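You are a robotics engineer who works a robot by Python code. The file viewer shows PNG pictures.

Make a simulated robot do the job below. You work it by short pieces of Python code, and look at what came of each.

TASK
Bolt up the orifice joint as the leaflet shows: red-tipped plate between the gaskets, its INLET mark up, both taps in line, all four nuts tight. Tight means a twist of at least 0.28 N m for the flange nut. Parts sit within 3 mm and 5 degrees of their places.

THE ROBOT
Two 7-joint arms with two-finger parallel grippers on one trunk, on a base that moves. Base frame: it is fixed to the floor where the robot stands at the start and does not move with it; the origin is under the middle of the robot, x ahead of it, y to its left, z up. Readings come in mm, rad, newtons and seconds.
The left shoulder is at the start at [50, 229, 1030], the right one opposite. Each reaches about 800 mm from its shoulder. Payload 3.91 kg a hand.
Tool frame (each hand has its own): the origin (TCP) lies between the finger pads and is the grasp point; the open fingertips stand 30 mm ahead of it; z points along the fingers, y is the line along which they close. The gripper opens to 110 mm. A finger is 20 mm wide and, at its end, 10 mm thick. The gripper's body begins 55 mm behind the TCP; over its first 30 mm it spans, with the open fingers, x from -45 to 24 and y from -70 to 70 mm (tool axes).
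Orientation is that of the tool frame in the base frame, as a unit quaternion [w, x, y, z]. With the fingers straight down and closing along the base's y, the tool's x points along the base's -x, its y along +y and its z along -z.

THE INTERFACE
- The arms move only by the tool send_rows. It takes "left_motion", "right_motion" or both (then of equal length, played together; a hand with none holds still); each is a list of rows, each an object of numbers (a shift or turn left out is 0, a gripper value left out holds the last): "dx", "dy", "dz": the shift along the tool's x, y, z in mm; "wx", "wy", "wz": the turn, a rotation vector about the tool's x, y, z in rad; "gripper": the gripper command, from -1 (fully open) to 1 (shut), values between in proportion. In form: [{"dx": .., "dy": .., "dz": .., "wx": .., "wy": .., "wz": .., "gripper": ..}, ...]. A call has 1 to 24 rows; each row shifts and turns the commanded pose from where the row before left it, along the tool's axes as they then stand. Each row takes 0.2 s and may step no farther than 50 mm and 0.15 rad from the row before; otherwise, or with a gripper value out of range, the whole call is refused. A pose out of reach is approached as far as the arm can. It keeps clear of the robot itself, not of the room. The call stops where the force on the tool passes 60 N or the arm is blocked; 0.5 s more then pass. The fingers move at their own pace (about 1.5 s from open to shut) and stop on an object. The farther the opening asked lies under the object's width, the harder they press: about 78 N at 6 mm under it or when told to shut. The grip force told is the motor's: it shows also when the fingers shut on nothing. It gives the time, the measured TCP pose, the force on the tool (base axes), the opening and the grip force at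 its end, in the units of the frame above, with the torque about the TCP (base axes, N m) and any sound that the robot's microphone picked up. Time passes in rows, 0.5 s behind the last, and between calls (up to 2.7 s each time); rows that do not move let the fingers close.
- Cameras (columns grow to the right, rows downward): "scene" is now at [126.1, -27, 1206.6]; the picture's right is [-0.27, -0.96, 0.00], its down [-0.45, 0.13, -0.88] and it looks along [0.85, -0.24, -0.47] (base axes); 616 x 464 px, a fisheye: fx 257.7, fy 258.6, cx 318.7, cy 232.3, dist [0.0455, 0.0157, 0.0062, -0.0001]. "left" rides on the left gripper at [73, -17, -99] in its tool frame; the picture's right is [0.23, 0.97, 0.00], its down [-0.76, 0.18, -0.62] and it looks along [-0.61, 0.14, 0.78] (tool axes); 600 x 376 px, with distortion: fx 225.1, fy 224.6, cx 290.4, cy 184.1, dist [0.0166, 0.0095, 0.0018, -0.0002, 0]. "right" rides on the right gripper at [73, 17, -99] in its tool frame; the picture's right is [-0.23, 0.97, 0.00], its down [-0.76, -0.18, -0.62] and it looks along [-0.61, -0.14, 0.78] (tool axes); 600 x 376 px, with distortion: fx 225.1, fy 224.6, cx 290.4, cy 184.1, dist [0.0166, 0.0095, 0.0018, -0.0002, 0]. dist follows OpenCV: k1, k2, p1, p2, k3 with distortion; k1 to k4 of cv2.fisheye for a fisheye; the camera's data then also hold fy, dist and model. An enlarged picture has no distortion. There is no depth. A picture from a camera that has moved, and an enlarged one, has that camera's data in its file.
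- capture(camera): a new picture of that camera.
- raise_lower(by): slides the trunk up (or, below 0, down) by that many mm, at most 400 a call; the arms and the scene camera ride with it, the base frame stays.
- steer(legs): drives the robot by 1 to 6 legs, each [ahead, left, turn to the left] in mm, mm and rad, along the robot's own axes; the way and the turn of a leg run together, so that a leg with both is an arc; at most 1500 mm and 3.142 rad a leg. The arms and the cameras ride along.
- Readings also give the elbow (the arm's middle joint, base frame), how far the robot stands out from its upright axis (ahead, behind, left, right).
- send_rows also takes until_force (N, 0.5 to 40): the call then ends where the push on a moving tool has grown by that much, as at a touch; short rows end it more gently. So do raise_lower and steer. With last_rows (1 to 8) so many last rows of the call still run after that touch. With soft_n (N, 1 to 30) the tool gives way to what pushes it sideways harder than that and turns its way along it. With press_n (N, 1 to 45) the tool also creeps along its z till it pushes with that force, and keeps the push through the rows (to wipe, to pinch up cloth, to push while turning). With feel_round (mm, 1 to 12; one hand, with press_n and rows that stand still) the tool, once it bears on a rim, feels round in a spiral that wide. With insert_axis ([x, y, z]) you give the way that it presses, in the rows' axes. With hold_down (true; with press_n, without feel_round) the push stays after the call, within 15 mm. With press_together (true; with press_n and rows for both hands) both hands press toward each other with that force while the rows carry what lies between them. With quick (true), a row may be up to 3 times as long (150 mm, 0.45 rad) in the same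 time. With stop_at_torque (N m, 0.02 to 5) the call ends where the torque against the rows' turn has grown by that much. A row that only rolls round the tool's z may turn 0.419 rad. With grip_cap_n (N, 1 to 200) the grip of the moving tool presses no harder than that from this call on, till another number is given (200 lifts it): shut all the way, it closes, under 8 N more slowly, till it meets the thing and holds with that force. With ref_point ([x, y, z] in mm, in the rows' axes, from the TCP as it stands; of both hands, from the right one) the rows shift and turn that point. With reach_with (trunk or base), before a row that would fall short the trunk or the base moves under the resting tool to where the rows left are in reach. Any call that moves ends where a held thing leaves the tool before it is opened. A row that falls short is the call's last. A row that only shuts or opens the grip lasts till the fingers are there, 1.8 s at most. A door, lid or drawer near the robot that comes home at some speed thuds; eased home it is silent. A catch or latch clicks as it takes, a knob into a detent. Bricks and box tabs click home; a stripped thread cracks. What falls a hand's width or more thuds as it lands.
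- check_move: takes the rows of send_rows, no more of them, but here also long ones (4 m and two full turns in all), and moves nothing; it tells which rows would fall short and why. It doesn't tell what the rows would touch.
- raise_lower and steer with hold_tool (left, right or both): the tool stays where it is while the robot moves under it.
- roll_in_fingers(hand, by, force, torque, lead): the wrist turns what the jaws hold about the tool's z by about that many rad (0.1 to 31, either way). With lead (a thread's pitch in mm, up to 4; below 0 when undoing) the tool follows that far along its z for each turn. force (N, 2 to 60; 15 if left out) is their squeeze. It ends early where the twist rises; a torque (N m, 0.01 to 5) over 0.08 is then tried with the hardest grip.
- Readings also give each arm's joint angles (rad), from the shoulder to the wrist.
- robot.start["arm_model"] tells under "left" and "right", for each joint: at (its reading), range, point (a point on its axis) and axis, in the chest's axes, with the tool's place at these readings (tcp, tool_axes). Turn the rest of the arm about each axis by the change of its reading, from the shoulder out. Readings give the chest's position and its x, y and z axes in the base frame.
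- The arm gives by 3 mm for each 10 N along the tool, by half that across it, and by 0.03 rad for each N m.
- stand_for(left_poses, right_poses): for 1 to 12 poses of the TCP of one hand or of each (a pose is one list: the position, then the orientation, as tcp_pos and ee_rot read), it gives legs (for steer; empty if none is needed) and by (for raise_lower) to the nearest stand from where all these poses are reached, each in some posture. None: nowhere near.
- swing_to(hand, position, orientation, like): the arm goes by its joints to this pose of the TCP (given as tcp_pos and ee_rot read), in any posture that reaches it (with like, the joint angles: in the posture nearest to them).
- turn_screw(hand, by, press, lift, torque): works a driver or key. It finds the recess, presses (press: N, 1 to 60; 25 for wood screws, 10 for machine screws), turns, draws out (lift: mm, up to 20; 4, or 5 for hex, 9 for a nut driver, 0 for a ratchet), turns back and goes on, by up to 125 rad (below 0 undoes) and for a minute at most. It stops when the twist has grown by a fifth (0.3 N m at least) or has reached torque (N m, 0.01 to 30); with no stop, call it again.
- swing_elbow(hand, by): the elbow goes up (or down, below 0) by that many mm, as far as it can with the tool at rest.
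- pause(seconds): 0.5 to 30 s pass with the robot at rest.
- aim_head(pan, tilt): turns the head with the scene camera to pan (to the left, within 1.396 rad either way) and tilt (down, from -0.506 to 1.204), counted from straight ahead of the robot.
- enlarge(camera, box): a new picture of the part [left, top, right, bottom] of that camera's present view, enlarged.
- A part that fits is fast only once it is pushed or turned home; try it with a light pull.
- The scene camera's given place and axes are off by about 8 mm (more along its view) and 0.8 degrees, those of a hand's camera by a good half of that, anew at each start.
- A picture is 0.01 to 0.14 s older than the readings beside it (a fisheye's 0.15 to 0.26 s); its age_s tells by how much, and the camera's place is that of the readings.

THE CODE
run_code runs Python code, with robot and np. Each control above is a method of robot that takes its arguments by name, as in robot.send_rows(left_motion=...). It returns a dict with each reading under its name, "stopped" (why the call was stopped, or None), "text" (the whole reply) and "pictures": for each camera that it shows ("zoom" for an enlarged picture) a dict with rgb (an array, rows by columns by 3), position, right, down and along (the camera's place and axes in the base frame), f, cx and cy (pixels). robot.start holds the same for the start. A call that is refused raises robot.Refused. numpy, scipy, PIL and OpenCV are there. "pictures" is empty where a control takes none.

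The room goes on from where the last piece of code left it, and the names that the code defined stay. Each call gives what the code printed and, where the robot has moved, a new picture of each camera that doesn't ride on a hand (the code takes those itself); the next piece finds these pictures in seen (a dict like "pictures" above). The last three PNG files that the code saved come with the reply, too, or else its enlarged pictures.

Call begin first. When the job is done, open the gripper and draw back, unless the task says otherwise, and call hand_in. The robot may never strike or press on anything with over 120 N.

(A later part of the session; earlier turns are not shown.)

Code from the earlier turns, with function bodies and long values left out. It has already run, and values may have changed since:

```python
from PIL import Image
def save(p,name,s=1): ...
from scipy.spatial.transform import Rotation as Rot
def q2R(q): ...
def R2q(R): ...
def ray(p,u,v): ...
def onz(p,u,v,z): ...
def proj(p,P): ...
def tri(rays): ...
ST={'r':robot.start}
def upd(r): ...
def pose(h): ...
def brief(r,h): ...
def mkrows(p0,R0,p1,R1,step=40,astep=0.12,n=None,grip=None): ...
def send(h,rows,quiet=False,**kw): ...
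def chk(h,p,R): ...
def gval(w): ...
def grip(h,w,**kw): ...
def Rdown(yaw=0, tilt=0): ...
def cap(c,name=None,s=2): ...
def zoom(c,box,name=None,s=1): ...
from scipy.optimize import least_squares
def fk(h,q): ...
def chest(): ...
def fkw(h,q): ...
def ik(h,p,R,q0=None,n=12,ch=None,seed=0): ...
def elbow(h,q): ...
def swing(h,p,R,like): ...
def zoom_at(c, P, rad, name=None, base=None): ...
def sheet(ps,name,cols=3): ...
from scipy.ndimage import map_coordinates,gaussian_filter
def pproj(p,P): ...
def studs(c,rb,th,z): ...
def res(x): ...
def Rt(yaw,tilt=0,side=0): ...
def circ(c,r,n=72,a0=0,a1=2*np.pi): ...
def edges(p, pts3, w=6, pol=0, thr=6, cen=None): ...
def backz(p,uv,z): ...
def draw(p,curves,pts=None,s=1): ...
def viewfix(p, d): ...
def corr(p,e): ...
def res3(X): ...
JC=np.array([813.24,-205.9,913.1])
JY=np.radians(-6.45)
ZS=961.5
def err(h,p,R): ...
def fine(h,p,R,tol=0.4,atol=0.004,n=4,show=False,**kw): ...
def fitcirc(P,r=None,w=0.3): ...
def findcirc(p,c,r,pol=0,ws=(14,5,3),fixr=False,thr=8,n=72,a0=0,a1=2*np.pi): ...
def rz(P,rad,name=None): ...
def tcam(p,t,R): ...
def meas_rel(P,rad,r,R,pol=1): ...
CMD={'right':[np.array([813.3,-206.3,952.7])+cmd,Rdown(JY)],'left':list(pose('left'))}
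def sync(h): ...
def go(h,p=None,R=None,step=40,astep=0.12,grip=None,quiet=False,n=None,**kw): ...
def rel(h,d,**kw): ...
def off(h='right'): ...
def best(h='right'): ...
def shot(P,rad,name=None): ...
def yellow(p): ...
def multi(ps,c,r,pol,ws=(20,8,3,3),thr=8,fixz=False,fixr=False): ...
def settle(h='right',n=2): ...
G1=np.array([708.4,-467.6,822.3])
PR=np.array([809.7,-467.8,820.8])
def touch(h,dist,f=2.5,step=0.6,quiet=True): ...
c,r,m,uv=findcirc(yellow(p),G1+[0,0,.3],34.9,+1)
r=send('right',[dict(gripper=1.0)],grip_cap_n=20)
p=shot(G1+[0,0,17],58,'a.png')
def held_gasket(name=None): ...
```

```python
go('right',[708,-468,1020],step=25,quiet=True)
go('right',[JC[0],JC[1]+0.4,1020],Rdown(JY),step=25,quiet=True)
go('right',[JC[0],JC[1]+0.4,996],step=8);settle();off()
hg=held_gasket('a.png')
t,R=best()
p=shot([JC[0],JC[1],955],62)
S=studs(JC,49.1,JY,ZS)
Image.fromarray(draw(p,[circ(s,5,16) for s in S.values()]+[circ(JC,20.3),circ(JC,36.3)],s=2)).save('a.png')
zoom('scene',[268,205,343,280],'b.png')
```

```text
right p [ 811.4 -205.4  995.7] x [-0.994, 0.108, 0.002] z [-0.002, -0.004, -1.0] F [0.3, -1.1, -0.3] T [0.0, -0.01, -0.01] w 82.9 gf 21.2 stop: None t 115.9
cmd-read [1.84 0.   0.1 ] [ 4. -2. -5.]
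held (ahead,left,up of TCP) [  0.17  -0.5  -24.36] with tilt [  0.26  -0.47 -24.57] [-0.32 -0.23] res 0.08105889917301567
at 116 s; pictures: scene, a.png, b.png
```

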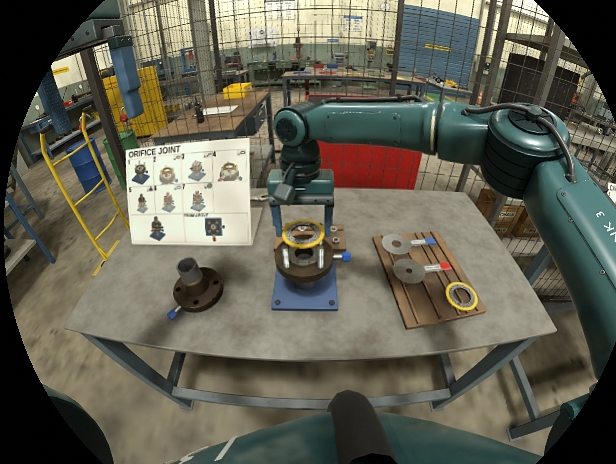

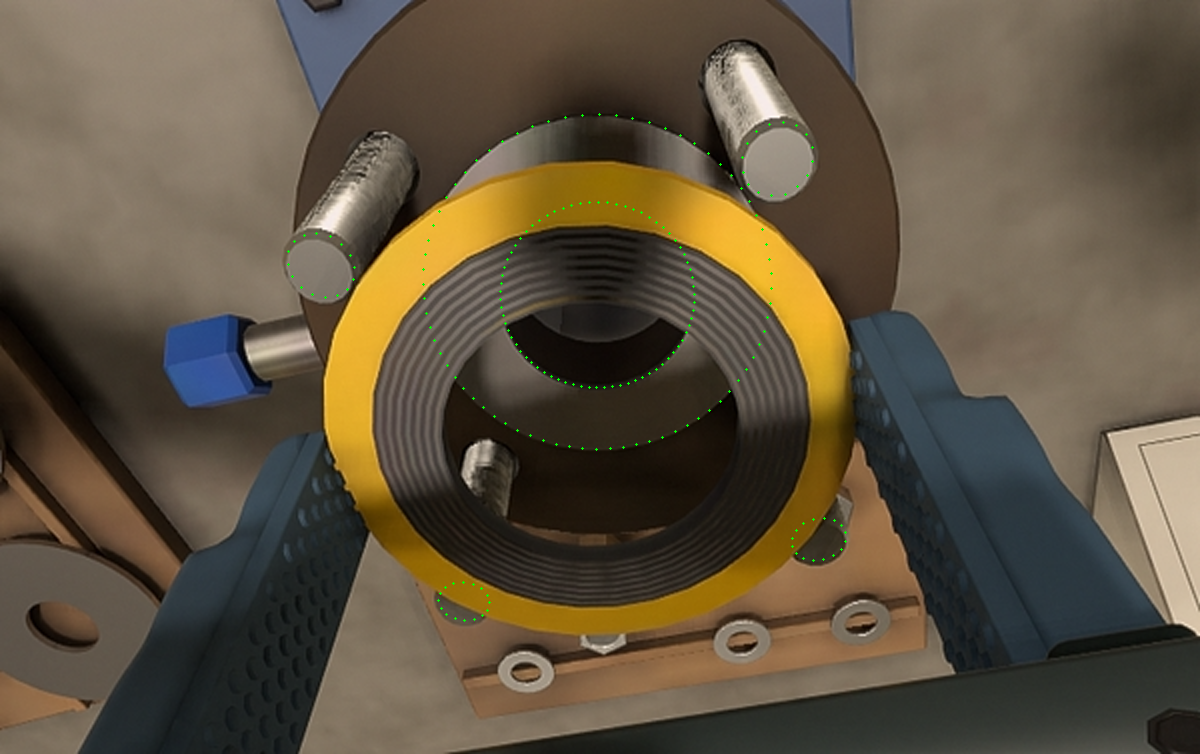

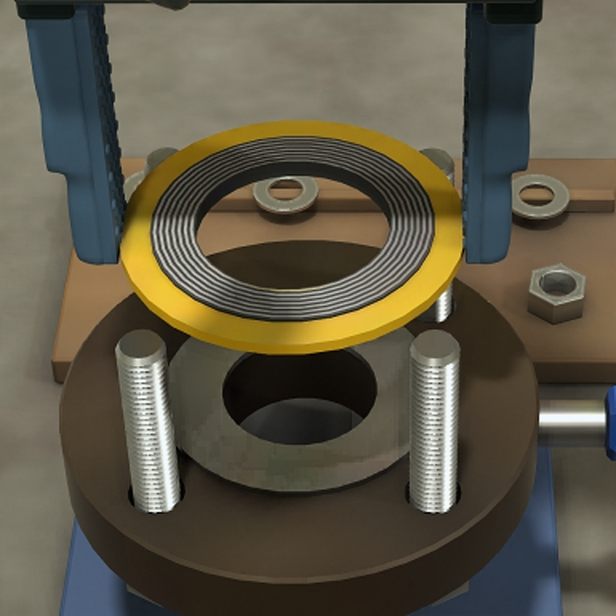

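```python
def stud_top(k,R=None,name=None,pol=0):
    # centre of a stud's flat top relative to the TCP (base axes), from a close zoom
    S=studs(JC,49.1,JY,ZS);p=shot(S[k],10);t=p['tcp'][0]
    c,r,m,uv=findcirc(p,S[k],4.9,pol,ws=(22,8,4),thr=4,n=48)
    return c-t,r,m,draw(p,[circ(c,r,32)],uv)
ims=[]
for k in 'AB':
    d,r_,m,im=stud_top(k);ims.append(im);print(k,d,r_,m,'centre rel',d-(S[k]-np.r_[JC[:2],ZS]))
sheet(ims,'a.png',2)
```

```text
A [-37.2  -30.88 -34.45] 5.858422046319133 0.06279391257866607 centre rel [  1.2   -0.28 -34.45]
B [-28.8   37.96 -34.45] 4.977055649534528 0.02849674291561133 centre rel [  1.8   -0.44 -34.45]
at 116 s; pictures: a.png
```

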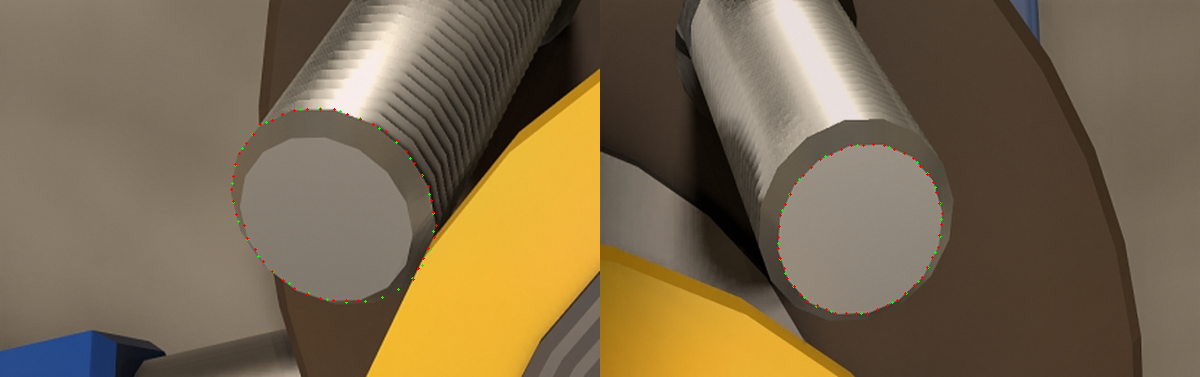

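```python
rel('right',[1.3,0,0],quiet=True);settle()
def stud_top(k,pol=0,r0=5.0):
    S=studs(JC,49.1,JY,ZS);p=shot(S[k],10);t=p['tcp'][0]
    c,r,m,uv=findcirc(p,S[k],r0,pol,ws=(22,8),thr=4,n=48,fixr=True)
    # try small shifts, keep the best-supported circle of the known radius
    g=p['_g'].mean(2);gy,gx=np.gradient(g);mag=np.minimum(np.hypot(gx,gy),6);bs=(-1,None)
    for dx in np.arange(-2.5,2.51,.1):
        for dy in np.arange(-2.5,2.51,.1):
            q=pproj(p,circ(S[k]+[dx,dy,0],r0,40));s=map_coordinates(mag,[q[:,1],q[:,0]],order=1).mean()
            if s>bs[0]:bs=(s,S[k]+[dx,dy,0])
    c,r,m,uv=findcirc(p,bs[1],r0,pol,ws=(4,3),thr=3,n=48)
    return c-t,r,m,draw(p,[circ(c,r,32)],uv)
def joint_rel(keys='AB',name=None):
    S=studs(JC,49.1,JY,ZS);ims=[];o=[]
    for k in keys:
        d,r_,m,im=stud_top(k);ims.append(im);o.append(d-(S[k]-np.r_[JC[:2],ZS]));print(k,round(r_,2),round(m,2),'centre rel',o[-1])
    if name:sheet(ims,name,2)
    return np.mean(o,0)
joint_rel();off()
r=touch('right',14,f=2.5,step=0.7)
hg=held_gasket('a.png')
```

```text
A 4.98 0.03 centre rel [ -0.16  -1.77 -34.1 ]
B 4.97 0.03 centre rel [ -0.12  -1.22 -34.1 ]
cmd-read [ 0.44 -1.    0.8 ] [ 4. -2. -5.]
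NO touch read [ 815.1 -205.8  981.3] cmd [ 814.54 -205.5   982.  ] F [0.4, 0.0, -1.0] 
held (ahead,left,up of TCP) [  0.19  -0.49 -24.32] with tilt [  0.28  -0.47 -24.56] [-0.31 -0.28] res 0.07894264973965193
at 122 s; pictures: scene, a.png
```

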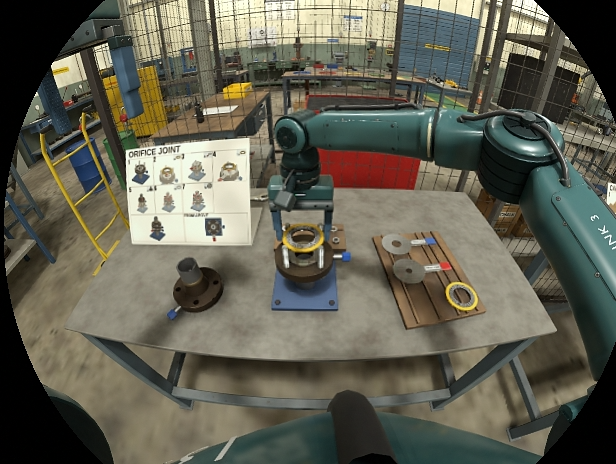

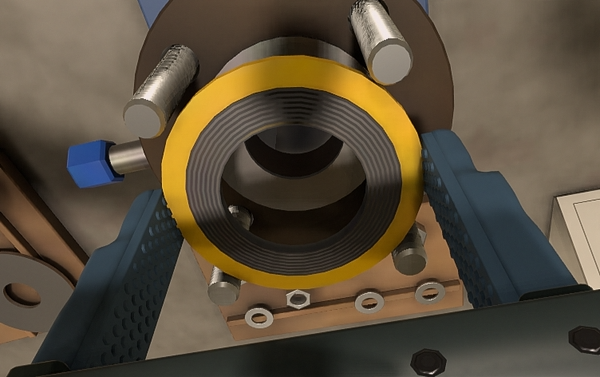

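```python
r=touch('right',34,f=3,step=2)
if not r['stopped']: r=touch('right',12,f=3,step=0.6)
hg=held_gasket('a.png');off()
zoom('scene',[268,215,343,290],'b.png')
```

```text
NO touch read [ 814.8 -205.   947.4] cmd [ 814.54 -205.5   948.  ] F [-0.2, -1.0, -0.4] 
touch read [ 814.6 -204.9  941.9] cmd [ 814.54 -205.5   941.9 ] F [-0.5, -0.2, 0.2] stopped in row 13 (right hand): the forc
held (ahead,left,up of TCP) [ -0.01  -0.4  -24.05] with tilt [  0.06  -0.4  -24.25] [-0.18 -0.22] res 0.07930332096206527
cmd-read [-0.06 -0.6   0.  ] [ 2. -2. -5.]
at 129 s; pictures: scene, a.png, b.png
```

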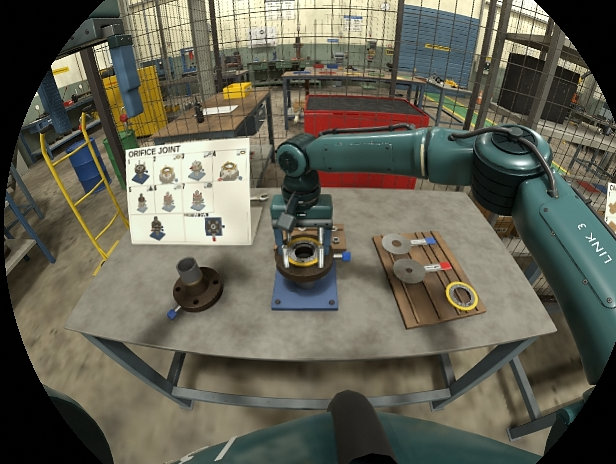

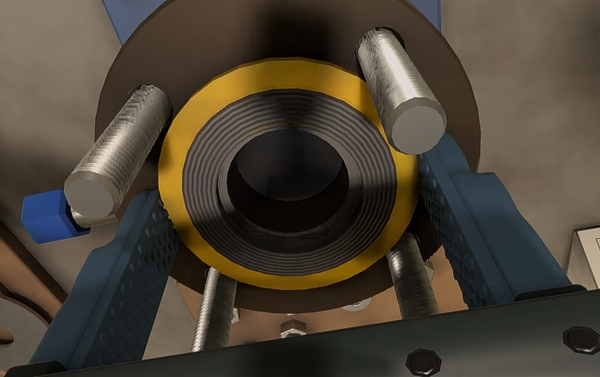

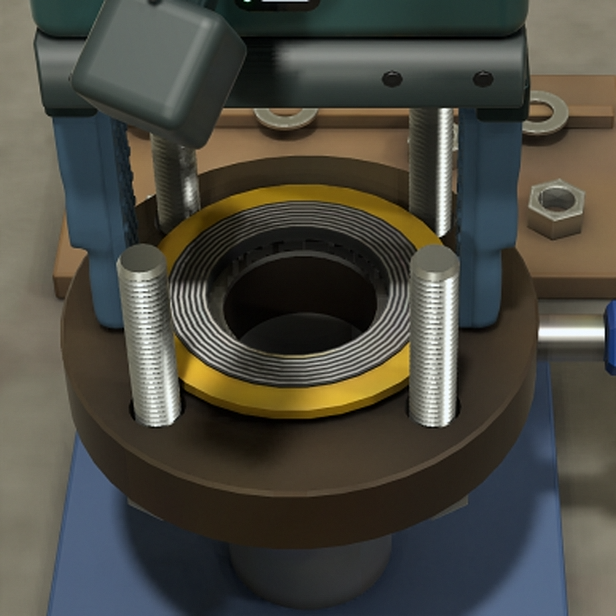

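```python
grip('right',96,quiet=True);settle()
go('right',[814.5,-205.5,1010],step=15,quiet=True);settle()
p=shot(JC+[0,0,10],62,'a.png',)
c,r,m,uv=findcirc(yellow(p),JC+[0,0,4.5],34.9,+1);print('gasket',c,r,m)
c2,r2,m2,uv2=findcirc(p,JC,20.3,0,ws=(6,3));print('bore',c2,r2,m2)
print(joint_rel()+best()[0])
save(p,'a.png',2)
```

```text
gasket [ 813.52 -205.69  917.6 ] 34.80234207627693 0.08072225169713931
bore [ 812.68 -206.08  913.1 ] 20.292611699417524 0.03514332892345351
A 4.98 0.03 centre rel [ -1.4  -0.6 -48. ]
B 4.97 0.03 centre rel [ -1.35  -0.11 -48.  ]
[ 813.28 -206.2   961.5 ]
at 132 s; pictures: scene, a.png
```

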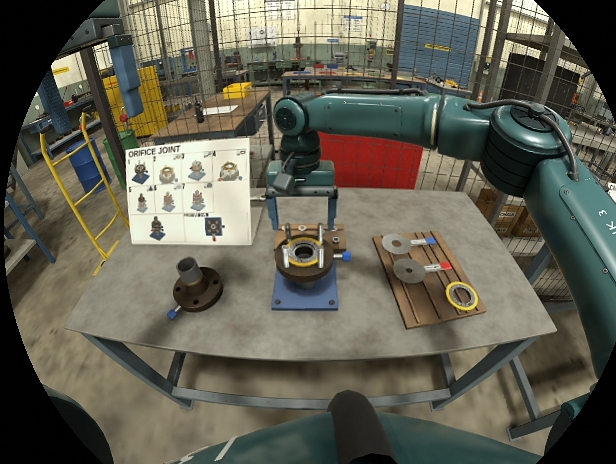

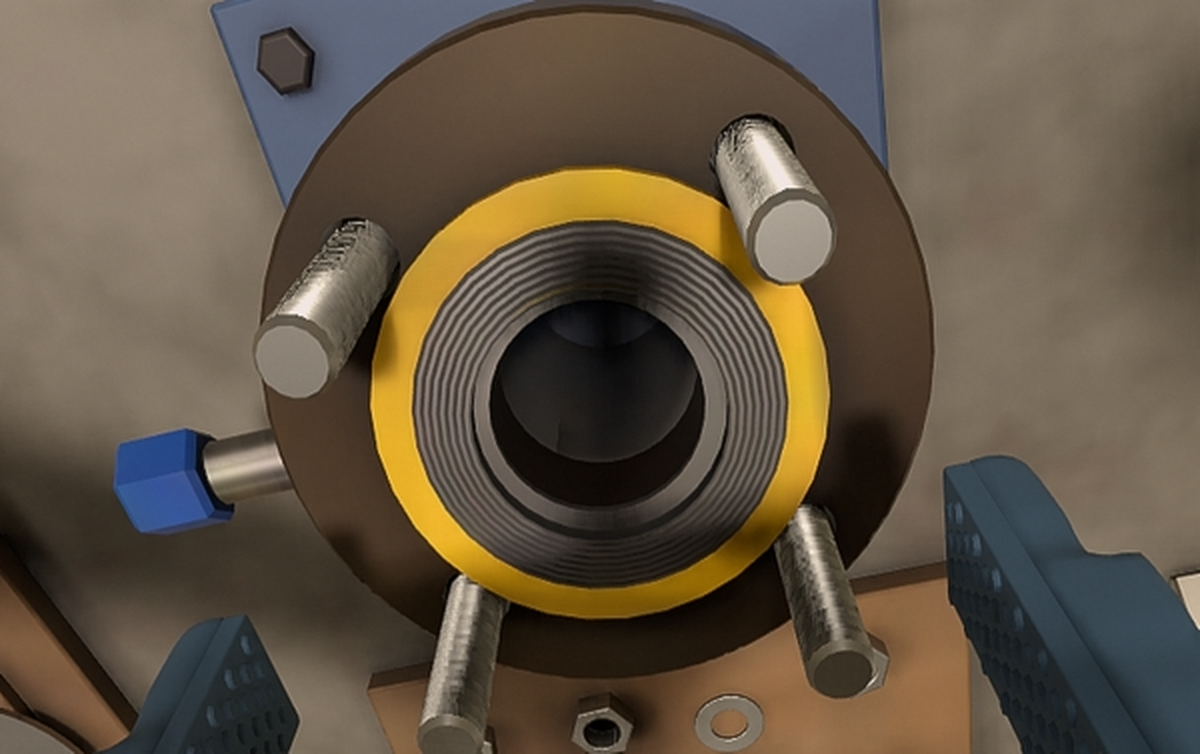

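```python
go('right',[810,-400,1010],Rdown(0.6),grip=gval(50),quiet=True)
go('right',[809.7,-526,930],Rdown(np.pi/2),quiet=True)
go('right',[809.7,-540,890],step=15);settle();off();print(ST['r']['right_joint angles'])
PR[2]=823
pp=shot([809.7,-515,823],70,'a.png');save(pp,'a.png',2)
cap('right','b.png')
```

```text
right p [ 809.1 -539.1  889.3] x [0.006, -1.0, -0.004] z [0.001, 0.004, -1.0] F [-0.6, 0.1, 0.0] T [0.0, 0.04, 0.02] w 50.4 gf 0.0 stop: None t 136.8
cmd-read [ 0.4 -0.8  0.8] [-4.  1. -6.]
[1.644, 0.749, -1.927, 1.316, 1.709, -1.286, -1.145]
at 137 s; pictures: scene, a.png, b.png
```

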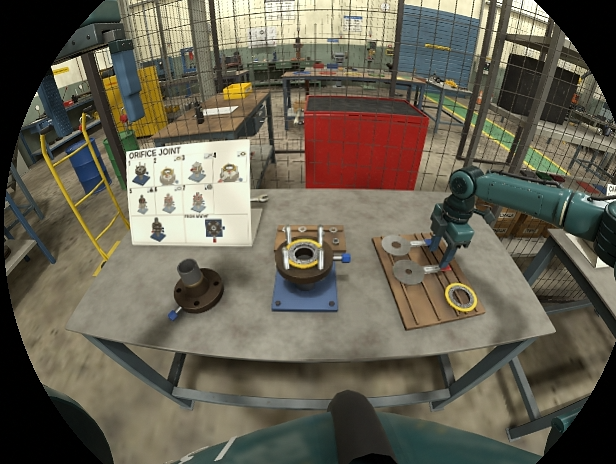

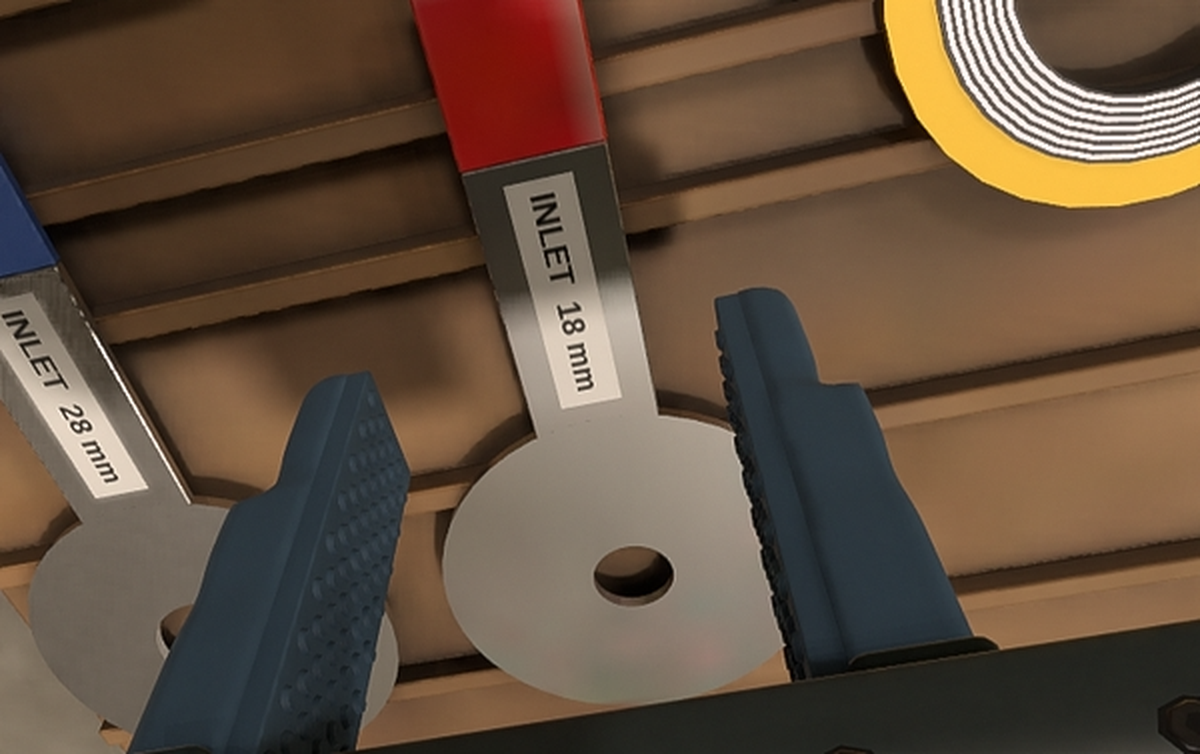

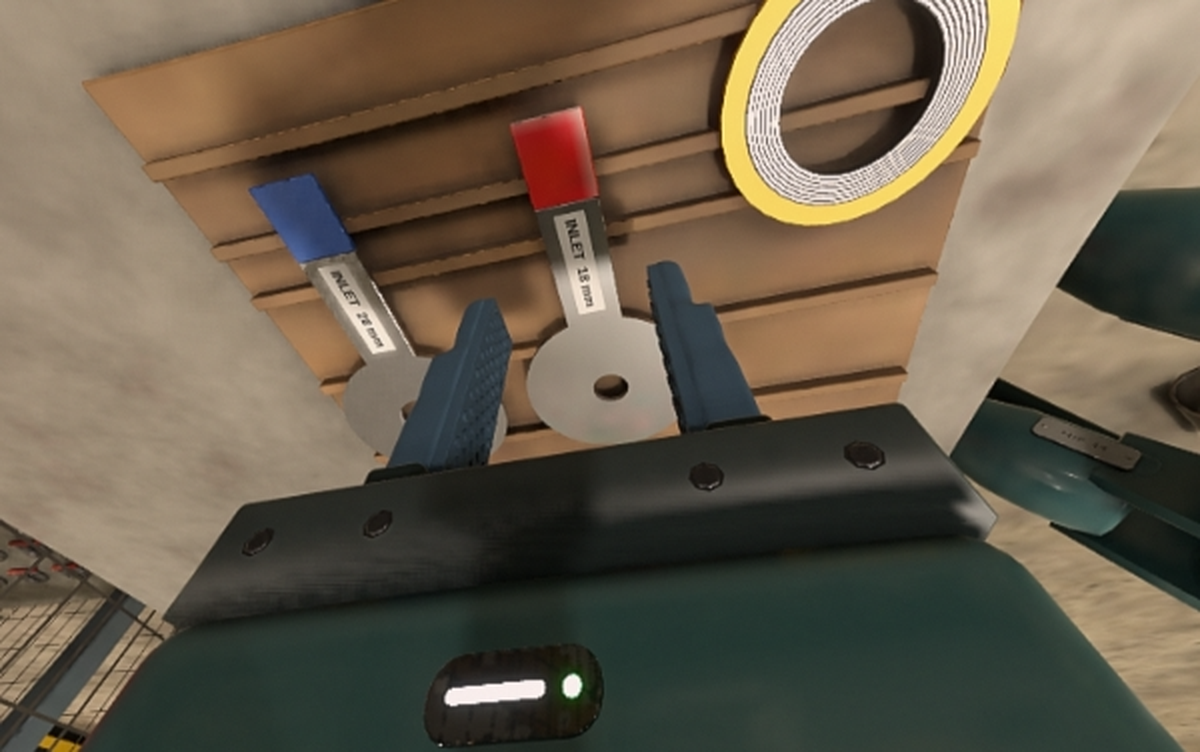

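```python
c,r,m,uv=findcirc(pp,PR,9,0,ws=(8,3));print('hole',c,r,m)
c,r,m,uv=findcirc(pp,PR,42.85,0,ws=(8,3));print('disc',c,r,m, pp['position']+(c-pp['position'])*42.85/r)
for nm,uv in dict(l1=(463,173),r1=(606,143),l2=(537,436),r2=(659,416)).items(): print(nm,backz(pp,np.array(uv)/2-.25,823))
for nm,uv in dict(rail_a=(700,210),rail_b=(950,378),rail_c=(700,55)).items(): print(nm,backz(pp,np.array(uv)/2-.25,820))
```

```text
hole [ 808.94 -467.07  823.  ] 8.892392050699446 0.03223545330920974
disc [ 808.89 -467.03  823.  ] 42.46810222840044 0.06002095767205873 [ 809.06 -465.69  821.46]
l1 [[ 820.43 -561.88  823.  ]]
r1 [[ 796.07 -561.4   823.  ]]
l2 [[ 820.89 -508.07  823.  ]]
r2 [[ 796.34 -507.29  823.  ]]
rail_a [[ 782.44 -545.52  820.  ]]
rail_b [[ 739.6  -501.34  820.  ]]
rail_c [[ 778.86 -570.59  820.  ]]
at 137 s; pictures: none, as the robot has not moved
```

```python
go('right',[809.0,-525.5,862],step=10,grip=gval(38),quiet=True);settle()
r=go('right',[809.0,-525.5,846.5],step=2,until_force=4);settle();off()
r=send('right',[dict(gripper=1.0)],grip_cap_n=45);settle(n=3);brief(ST['r'],'right')
rel('right',[0,0,20],step=3);settle()
def tool_view(P_tool,rad):
    tt,RR=best();p=shot(tt+RR@np.array(P_tool,float),rad);return tcam(p,np.zeros(3),np.diag([-1.,1,-1]))
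q=tool_view([-30,0,24],55);save(q,'a.png',2)
zoom('scene',[385,235,465,315],'b.png')
```

```text
right p [ 808.5 -525.8  845.3] x [0.0, -1.0, -0.004] z [0.001, 0.004, -1.0] F [0.1, 0.6, 0.0] T [0.0, -0.02, 0.0] w 38.1 gf 0.1 stop: None t 141.4
cmd-read [0.2 0.3 1.2] [-4.  1. -0.]
right p [ 808.8 -525.8  845.3] x [0.0, -1.0, -0.004] z [0.001, 0.004, -1.0] F [-0.8, -0.3, 0.6] T [0.0, 0.03, 0.05] w 24.4 gf 45.4 stop: None t 143.1
right p [ 808.8 -525.8  845.3] x [0.0, -1.0, -0.004] z [0.001, 0.004, -1.0] F [-0.5, -0.1, -0.1] T [-0.02, -0.04, -0.01] w 24.2 gf 45.7 stop: None t 143.8
right p [ 809.5 -525.2  866.7] x [0.0, -1.0, -0.003] z [0.0, 0.003, -1.0] F [0.5, -0.7, -2.0] T [-0.07, -0.01, 0.0] w 24.2 gf 45.3 stop: None t 145.6
at 146 s; pictures: scene, a.png, b.png
```

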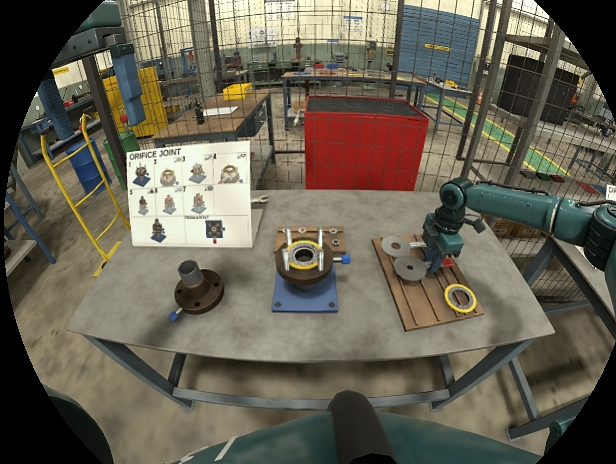

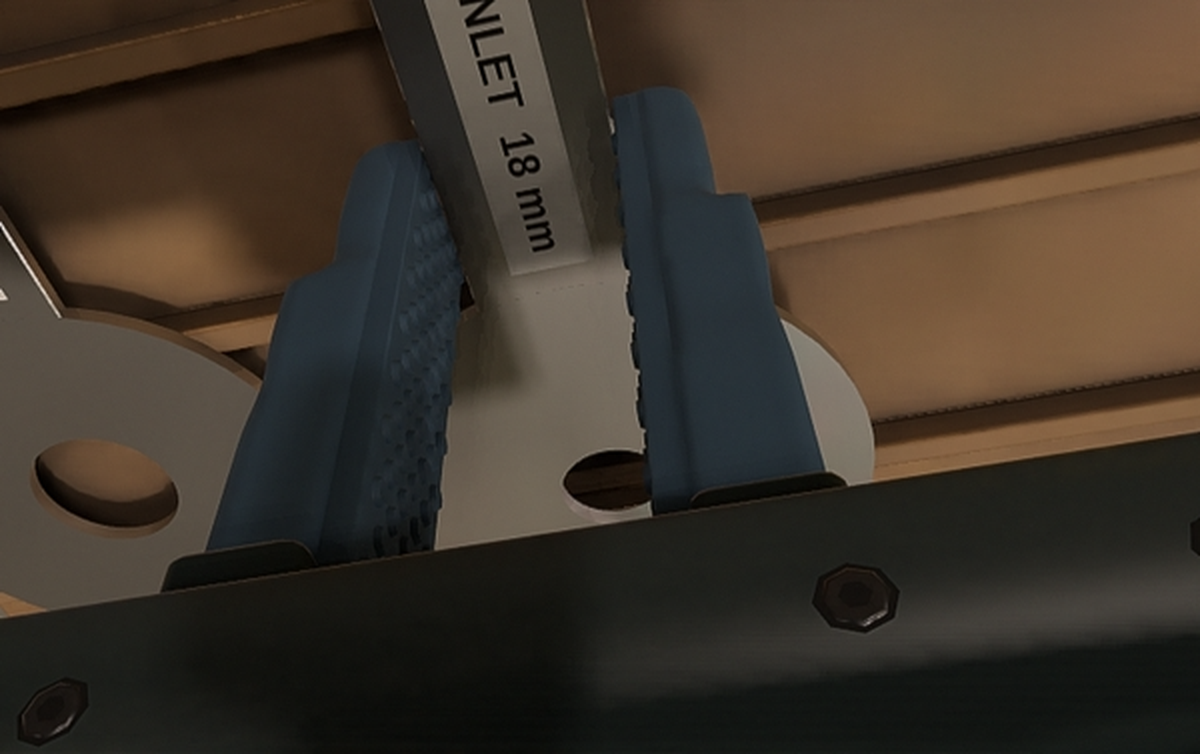

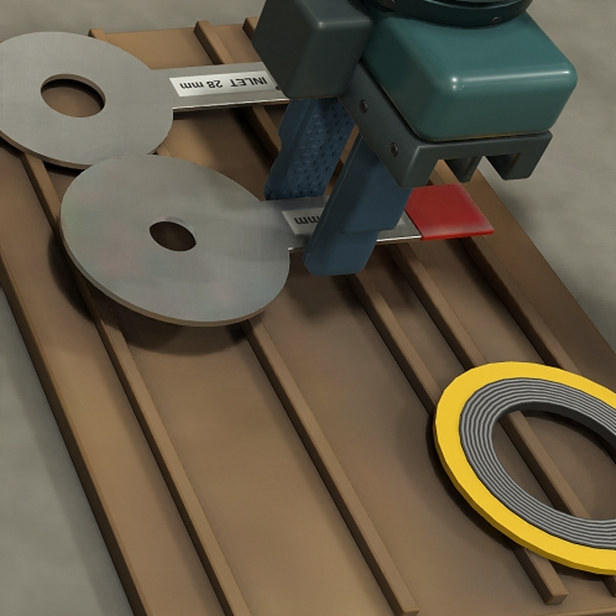

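```python
qf=tcam(cap('right'),np.zeros(3),np.diag([-1.,1,-1]))
q2=tool_view([15,0,24],52);save(q2,'a.png',2)
def fit3d(q,uv,r,x0):
    def f(x):
        n=Rot.from_rotvec([x[3],x[4],0]).as_matrix()[:,2]
        d=((uv[:,0]-q['cx'])/q['f'])[:,None]*q['right']+((uv[:,1]-q['cy'])/q['f'])[:,None]*q['down']+q['along']
        P=q['position']+d*(((x[:3]-q['position'])@n)/(d@n))[:,None]
        return np.linalg.norm(P-x[:3],axis=1)-r
    o=least_squares(f,np.r_[x0,0,0],loss='cauchy',f_scale=0.15);return o.x[:3],np.degrees(o.x[3:]),np.median(np.abs(o.fun))
zs=zoom('scene',[388,250,432,290]);save(zs,'b.png')
c=onz(zs,308,290,843);print(c)
c,r,m,uv=findcirc(zs,c,42.85,0,ws=(30,10,4,3));print(c,r,m,fit3d(zs,uv,42.85,c))
Image.fromarray(draw(zs,[circ(c,r)],uv)).save('b.png')
```

```text
[ 802.37 -475.8   843.  ]
[ 806.03 -475.23  843.  ] 43.64456376260362 0.1853343577228621 (array([ 806.59, -474.98,  842.74]), array([-0.74, -1.44]), np.float64(0.0347987478242473))
at 146 s; pictures: a.png, b.png
```

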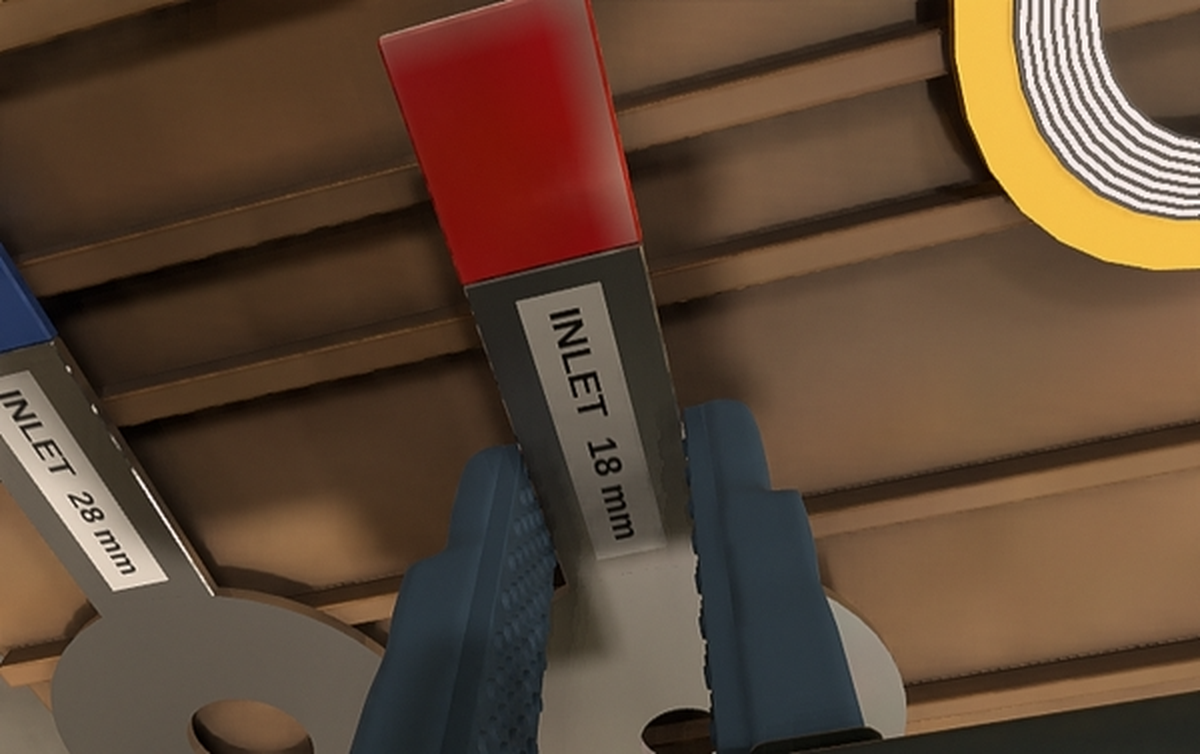

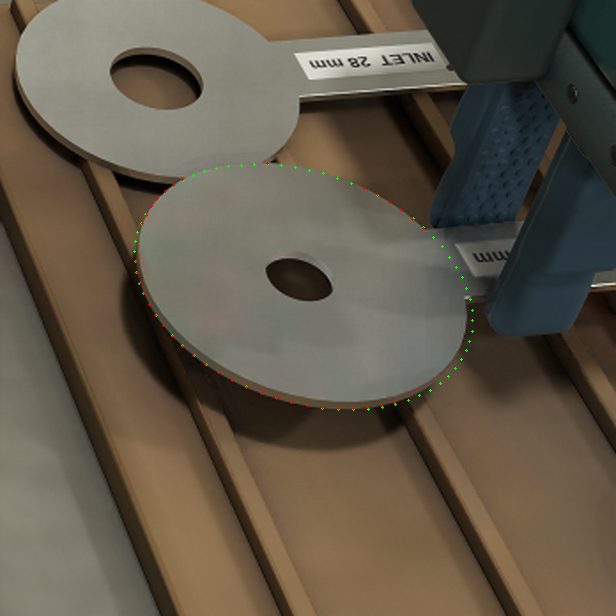

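```python
zt=821.5
c0,r0,_,_=findcirc(pp,[809,-466,zt],42.85,0,ws=(8,3));print(c0,r0)
mod=backz(pp,np.array([(503,187),(574,171),(561,409),(621,398),(463,173),(606,143)])/2-.25,zt)-c0
hd=-(mod[4]+mod[5])/2;ang=np.arctan2(hd[1],hd[0]);print('plate x axis (handle to disc)',np.degrees(ang))
mod=(Rot.from_euler('z',-ang).as_matrix()@mod.T).T;print(mod)
PMOD=mod
def plate_pose(q2,uvl,q,x0=(58.5,0,-24,0,0,0)):
    x=np.array(x0,float)
    for w in (12,5,3):
        Rm=Rot.from_rotvec(x[3:]).as_matrix()
        uh=edges(q,circ([0,0,0],9,48)@Rm.T+x[:3],w,0,6)
        def f(x):
            Rm=Rot.from_rotvec(x[3:]).as_matrix();n=Rm[:,2]
            o=list((pproj(q2,PMOD@Rm.T+x[:3])-uvl).ravel()/0.7)
            d=((uh[:,0]-q['cx'])/q['f'])[:,None]*q['right']+((uh[:,1]-q['cy'])/q['f'])[:,None]*q['down']+q['along']
            P=q['position']+d*(((x[:3]-q['position'])@n)/(d@n))[:,None]
            return np.r_[o,(np.linalg.norm(P-x[:3],axis=1)-9)/0.3]
        o=least_squares(f,x,loss='cauchy');x=o.x
    print(x[:3],np.degrees(x[3:]),o.fun[:12]);return x,uh
xp,uh=plate_pose(q2,np.array([(516,301),(601,282),(596,560),(666,546),(466,286),(641,244)])/2-.25,q)
Rm=Rot.from_rotvec(xp[3:]).as_matrix()
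Image.fromarray(draw(q,[circ([0,0,0],9,24)@Rm.T+xp[:3],circ([0,0,0],42.85,120)@Rm.T+xp[:3]],uh,2)).save('a.png')
```

```text
[ 809.06 -465.72  821.5 ] 42.83975562806249
plate x axis (handle to disc) 89.61007333315392
[[-91.82  -6.28   0.  ]
 [-91.88   6.12   0.  ]
 [-46.48  -6.27   0.  ]
 [-46.4    5.77   0.  ]
 [-95.59 -12.29   0.  ]
 [-95.28  12.29   0.  ]]
[ 58.78  -0.53 -24.5 ] [-0.54  0.2  -0.  ] [-0.25  0.62  0.79 -0.78  0.44 -0.13  0.58  0.25 -0.31 -0.32 -0.35  1.24]
at 146 s; pictures: a.png
```

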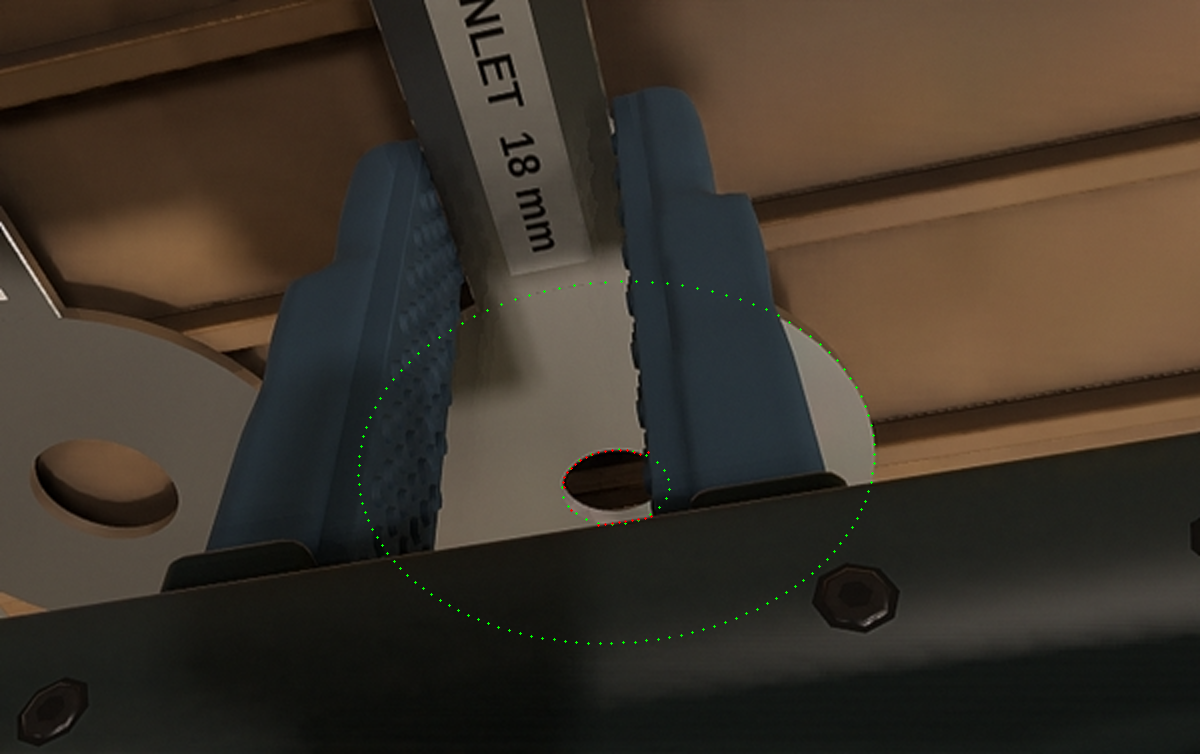

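```python
def Rz(a): return Rot.from_euler('z',a).as_matrix()
tp=JC-Rz(JY)@np.array([xp[0],xp[1],0])
go('right',[809,-525.5,1020],step=20,quiet=True)
go('right',[770,-400,1020],Rdown(JY),step=20,astep=0.08,quiet=True)
go('right',[tp[0],tp[1],1020],step=20,quiet=True)
go('right',[tp[0],tp[1],995],step=6);settle();off()
p=shot([JC[0]-25,JC[1],955],70)
t,R=p['tcp'];Rl=R@np.diag([-1.,1,-1]);pc=t+Rl@xp[:3]
S=studs(JC,49.1,JY,ZS)
Image.fromarray(draw(p,[circ(s,5,16) for s in S.values()]+[circ(pc,9,24),circ(pc,42.85),circ(JC-[0,0,2.5],62.7)],s=2)).save('a.png')
zoom('scene',[268,205,343,280],'b.png')
```

```text
right p [ 754.3 -199.7  994.8] x [-0.994, 0.112, -0.004] z [0.004, -0.0, -1.0] F [0.2, 0.1, -1.4] T [-0.02, 0.06, -0.01] w 24.2 gf 45.8 stop: None t 156.9
cmd-read [0.69 0.93 0.3 ] [ 0.  4. -0.]
at 157 s; pictures: scene, a.png, b.png
```

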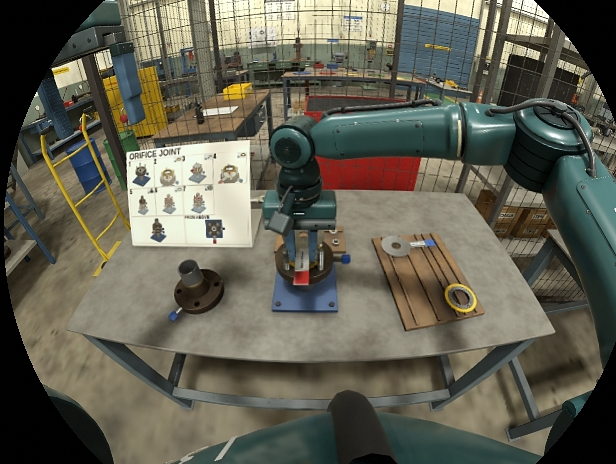

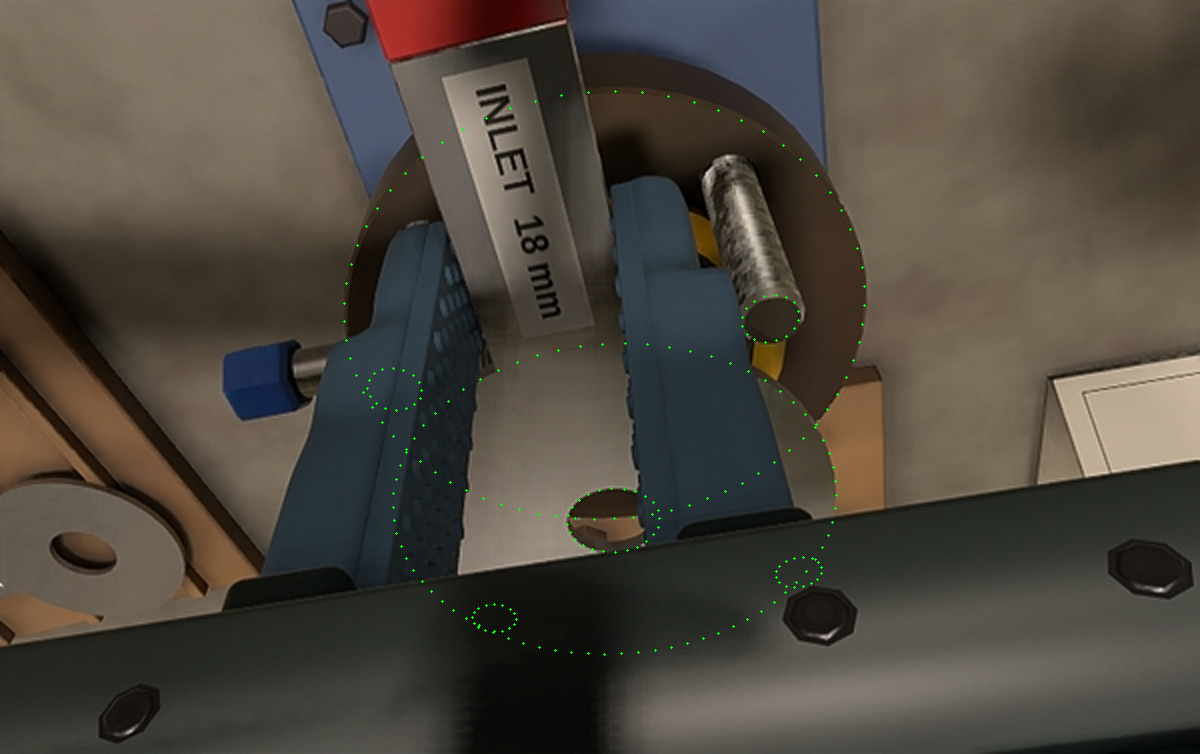

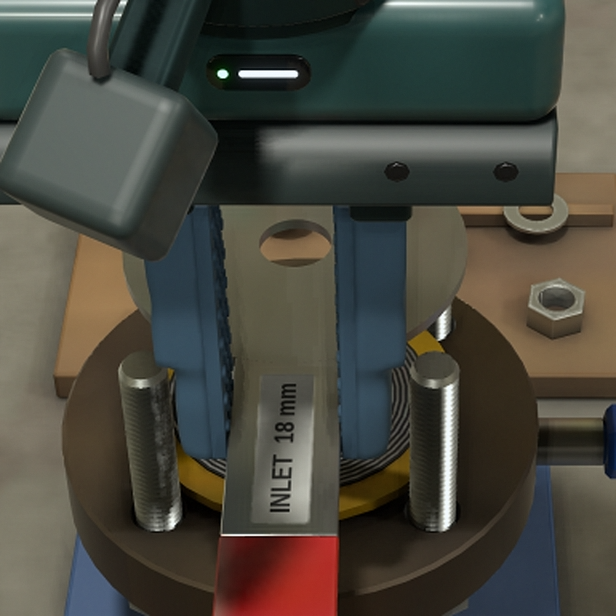

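```python
jr=joint_rel('B','a.png');t,R=best();pr=R@np.diag([-1.,1,-1])@xp[:3];print('plate rel',pr,'diff',jr-pr)
d=(jr-pr);d[2]=0
if np.linalg.norm(d)>0.5:
    rel('right',d*0.8,quiet=True);settle()
    jr=joint_rel('B');t,R=best();pr=R@np.diag([-1.,1,-1])@xp[:3];print('plate rel',pr,'diff',jr-pr)
r=touch('right',14,f=2.5,step=0.6);brief(r,'right')
p=shot([JC[0]-25,JC[1],950],70)
t,R=p['tcp'];Rl=R@np.diag([-1.,1,-1]);pc=t+Rl@xp[:3]
Image.fromarray(draw(p,[circ(s,5,16) for s in S.values()]+[circ(pc,9,24),circ(pc,42.85)],s=2)).save('a.png')
```

```text
B 4.95 0.03 centre rel [ 59.43  -6.32 -33.35]
plate rel [ 58.45  -7.11 -24.27] diff [ 0.97  0.79 -9.08]
B 4.95 0.03 centre rel [ 58.23  -7.06 -33.55]
plate rel [ 58.45  -7.11 -24.27] diff [-0.22  0.04 -9.28]
NO touch read [ 755.6 -198.2  981.2] cmd [ 755.66 -198.14  980.6 ] F [0.6, -0.2, -0.9] 
right p [ 755.6 -198.2  981.2] x [-0.994, 0.112, -0.004] z [0.004, -0.0, -1.0] F [0.6, -0.2, -0.9] T [-0.01, 0.06, -0.02] w 24.2 gf 45.2 stop: None t 163.7
at 164 s; pictures: scene, a.png
```

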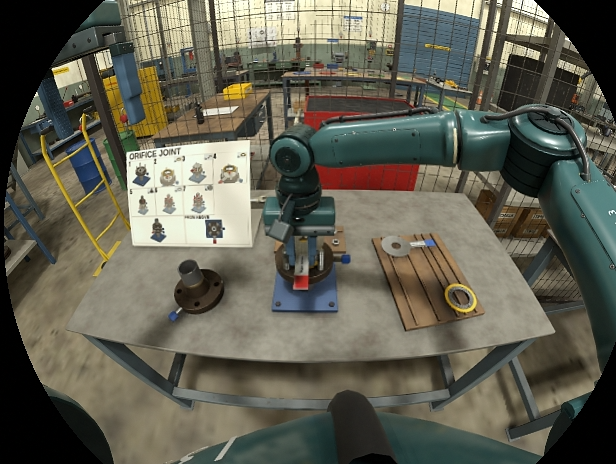

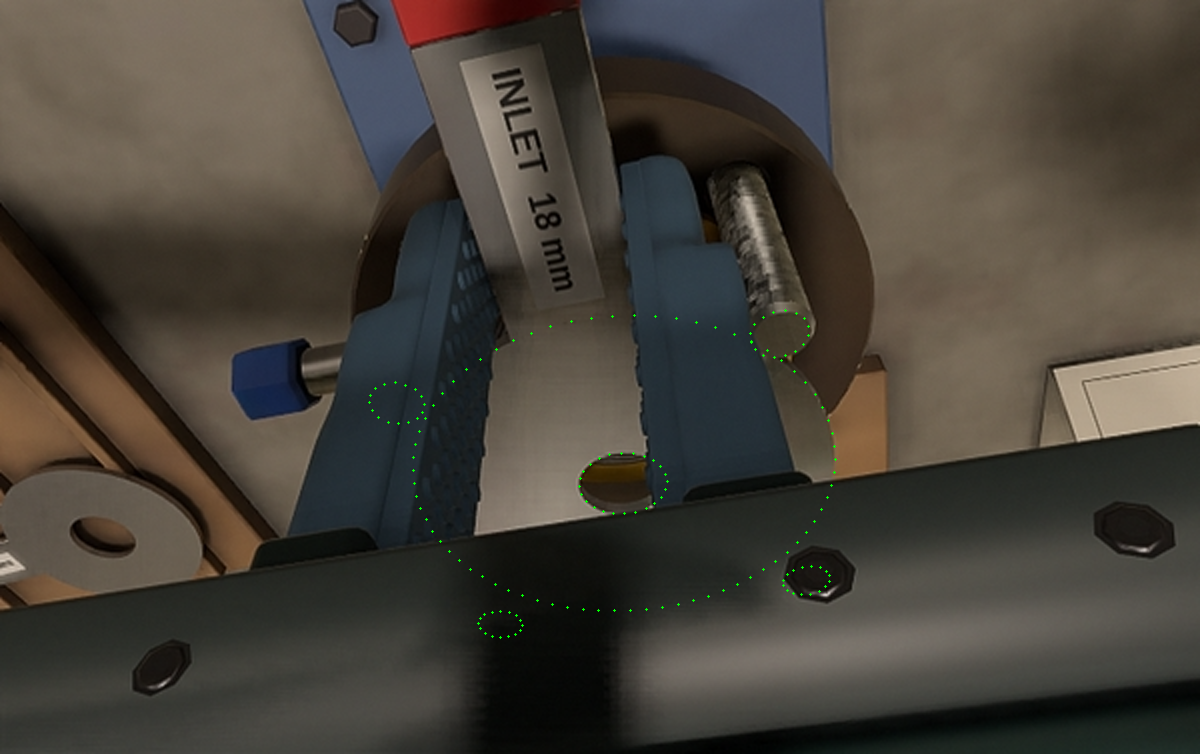

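```python
r=touch('right',28,f=3,step=2)
if not r['stopped']: r=touch('right',12,f=3,step=0.6)
brief(r,'right')
p=shot([JC[0]-35,JC[1],920],70)
t,R=p['tcp'];Rl=R@np.diag([-1.,1,-1]);pc=t+Rl@xp[:3];print(pc)
Image.fromarray(draw(p,[circ(s,5,16) for s in S.values()]+[circ(pc,9,24),circ(pc,42.85)],s=2)).save('a.png')
zoom('scene',[268,225,343,300],'b.png')
```

```text
NO touch read [ 755.7 -198.8  953.4] cmd [ 755.66 -198.14  952.6 ] F [-1.3, 0.2, -1.0] 
touch read [ 756.3 -198.7  942.8] cmd [ 755.66 -198.14  942.8 ] F [0.6, -0.6, -0.1] stopped in row 19 (right hand): the forc
right p [ 756.3 -198.7  942.8] x [-0.994, 0.112, -0.006] z [0.006, -0.0, -1.0] F [0.6, -0.6, -0.1] T [-0.06, -0.03, -0.01] w 24.2 gf 45.4 stop: stopped in row 19 (right hand): the force on the tool changed by as much as was asked; the commanded pose now lies on the row's line, as far along as the tool got t 171.3
[ 814.48 -205.53  918.65]
at 171 s; pictures: scene, a.png, b.png
```

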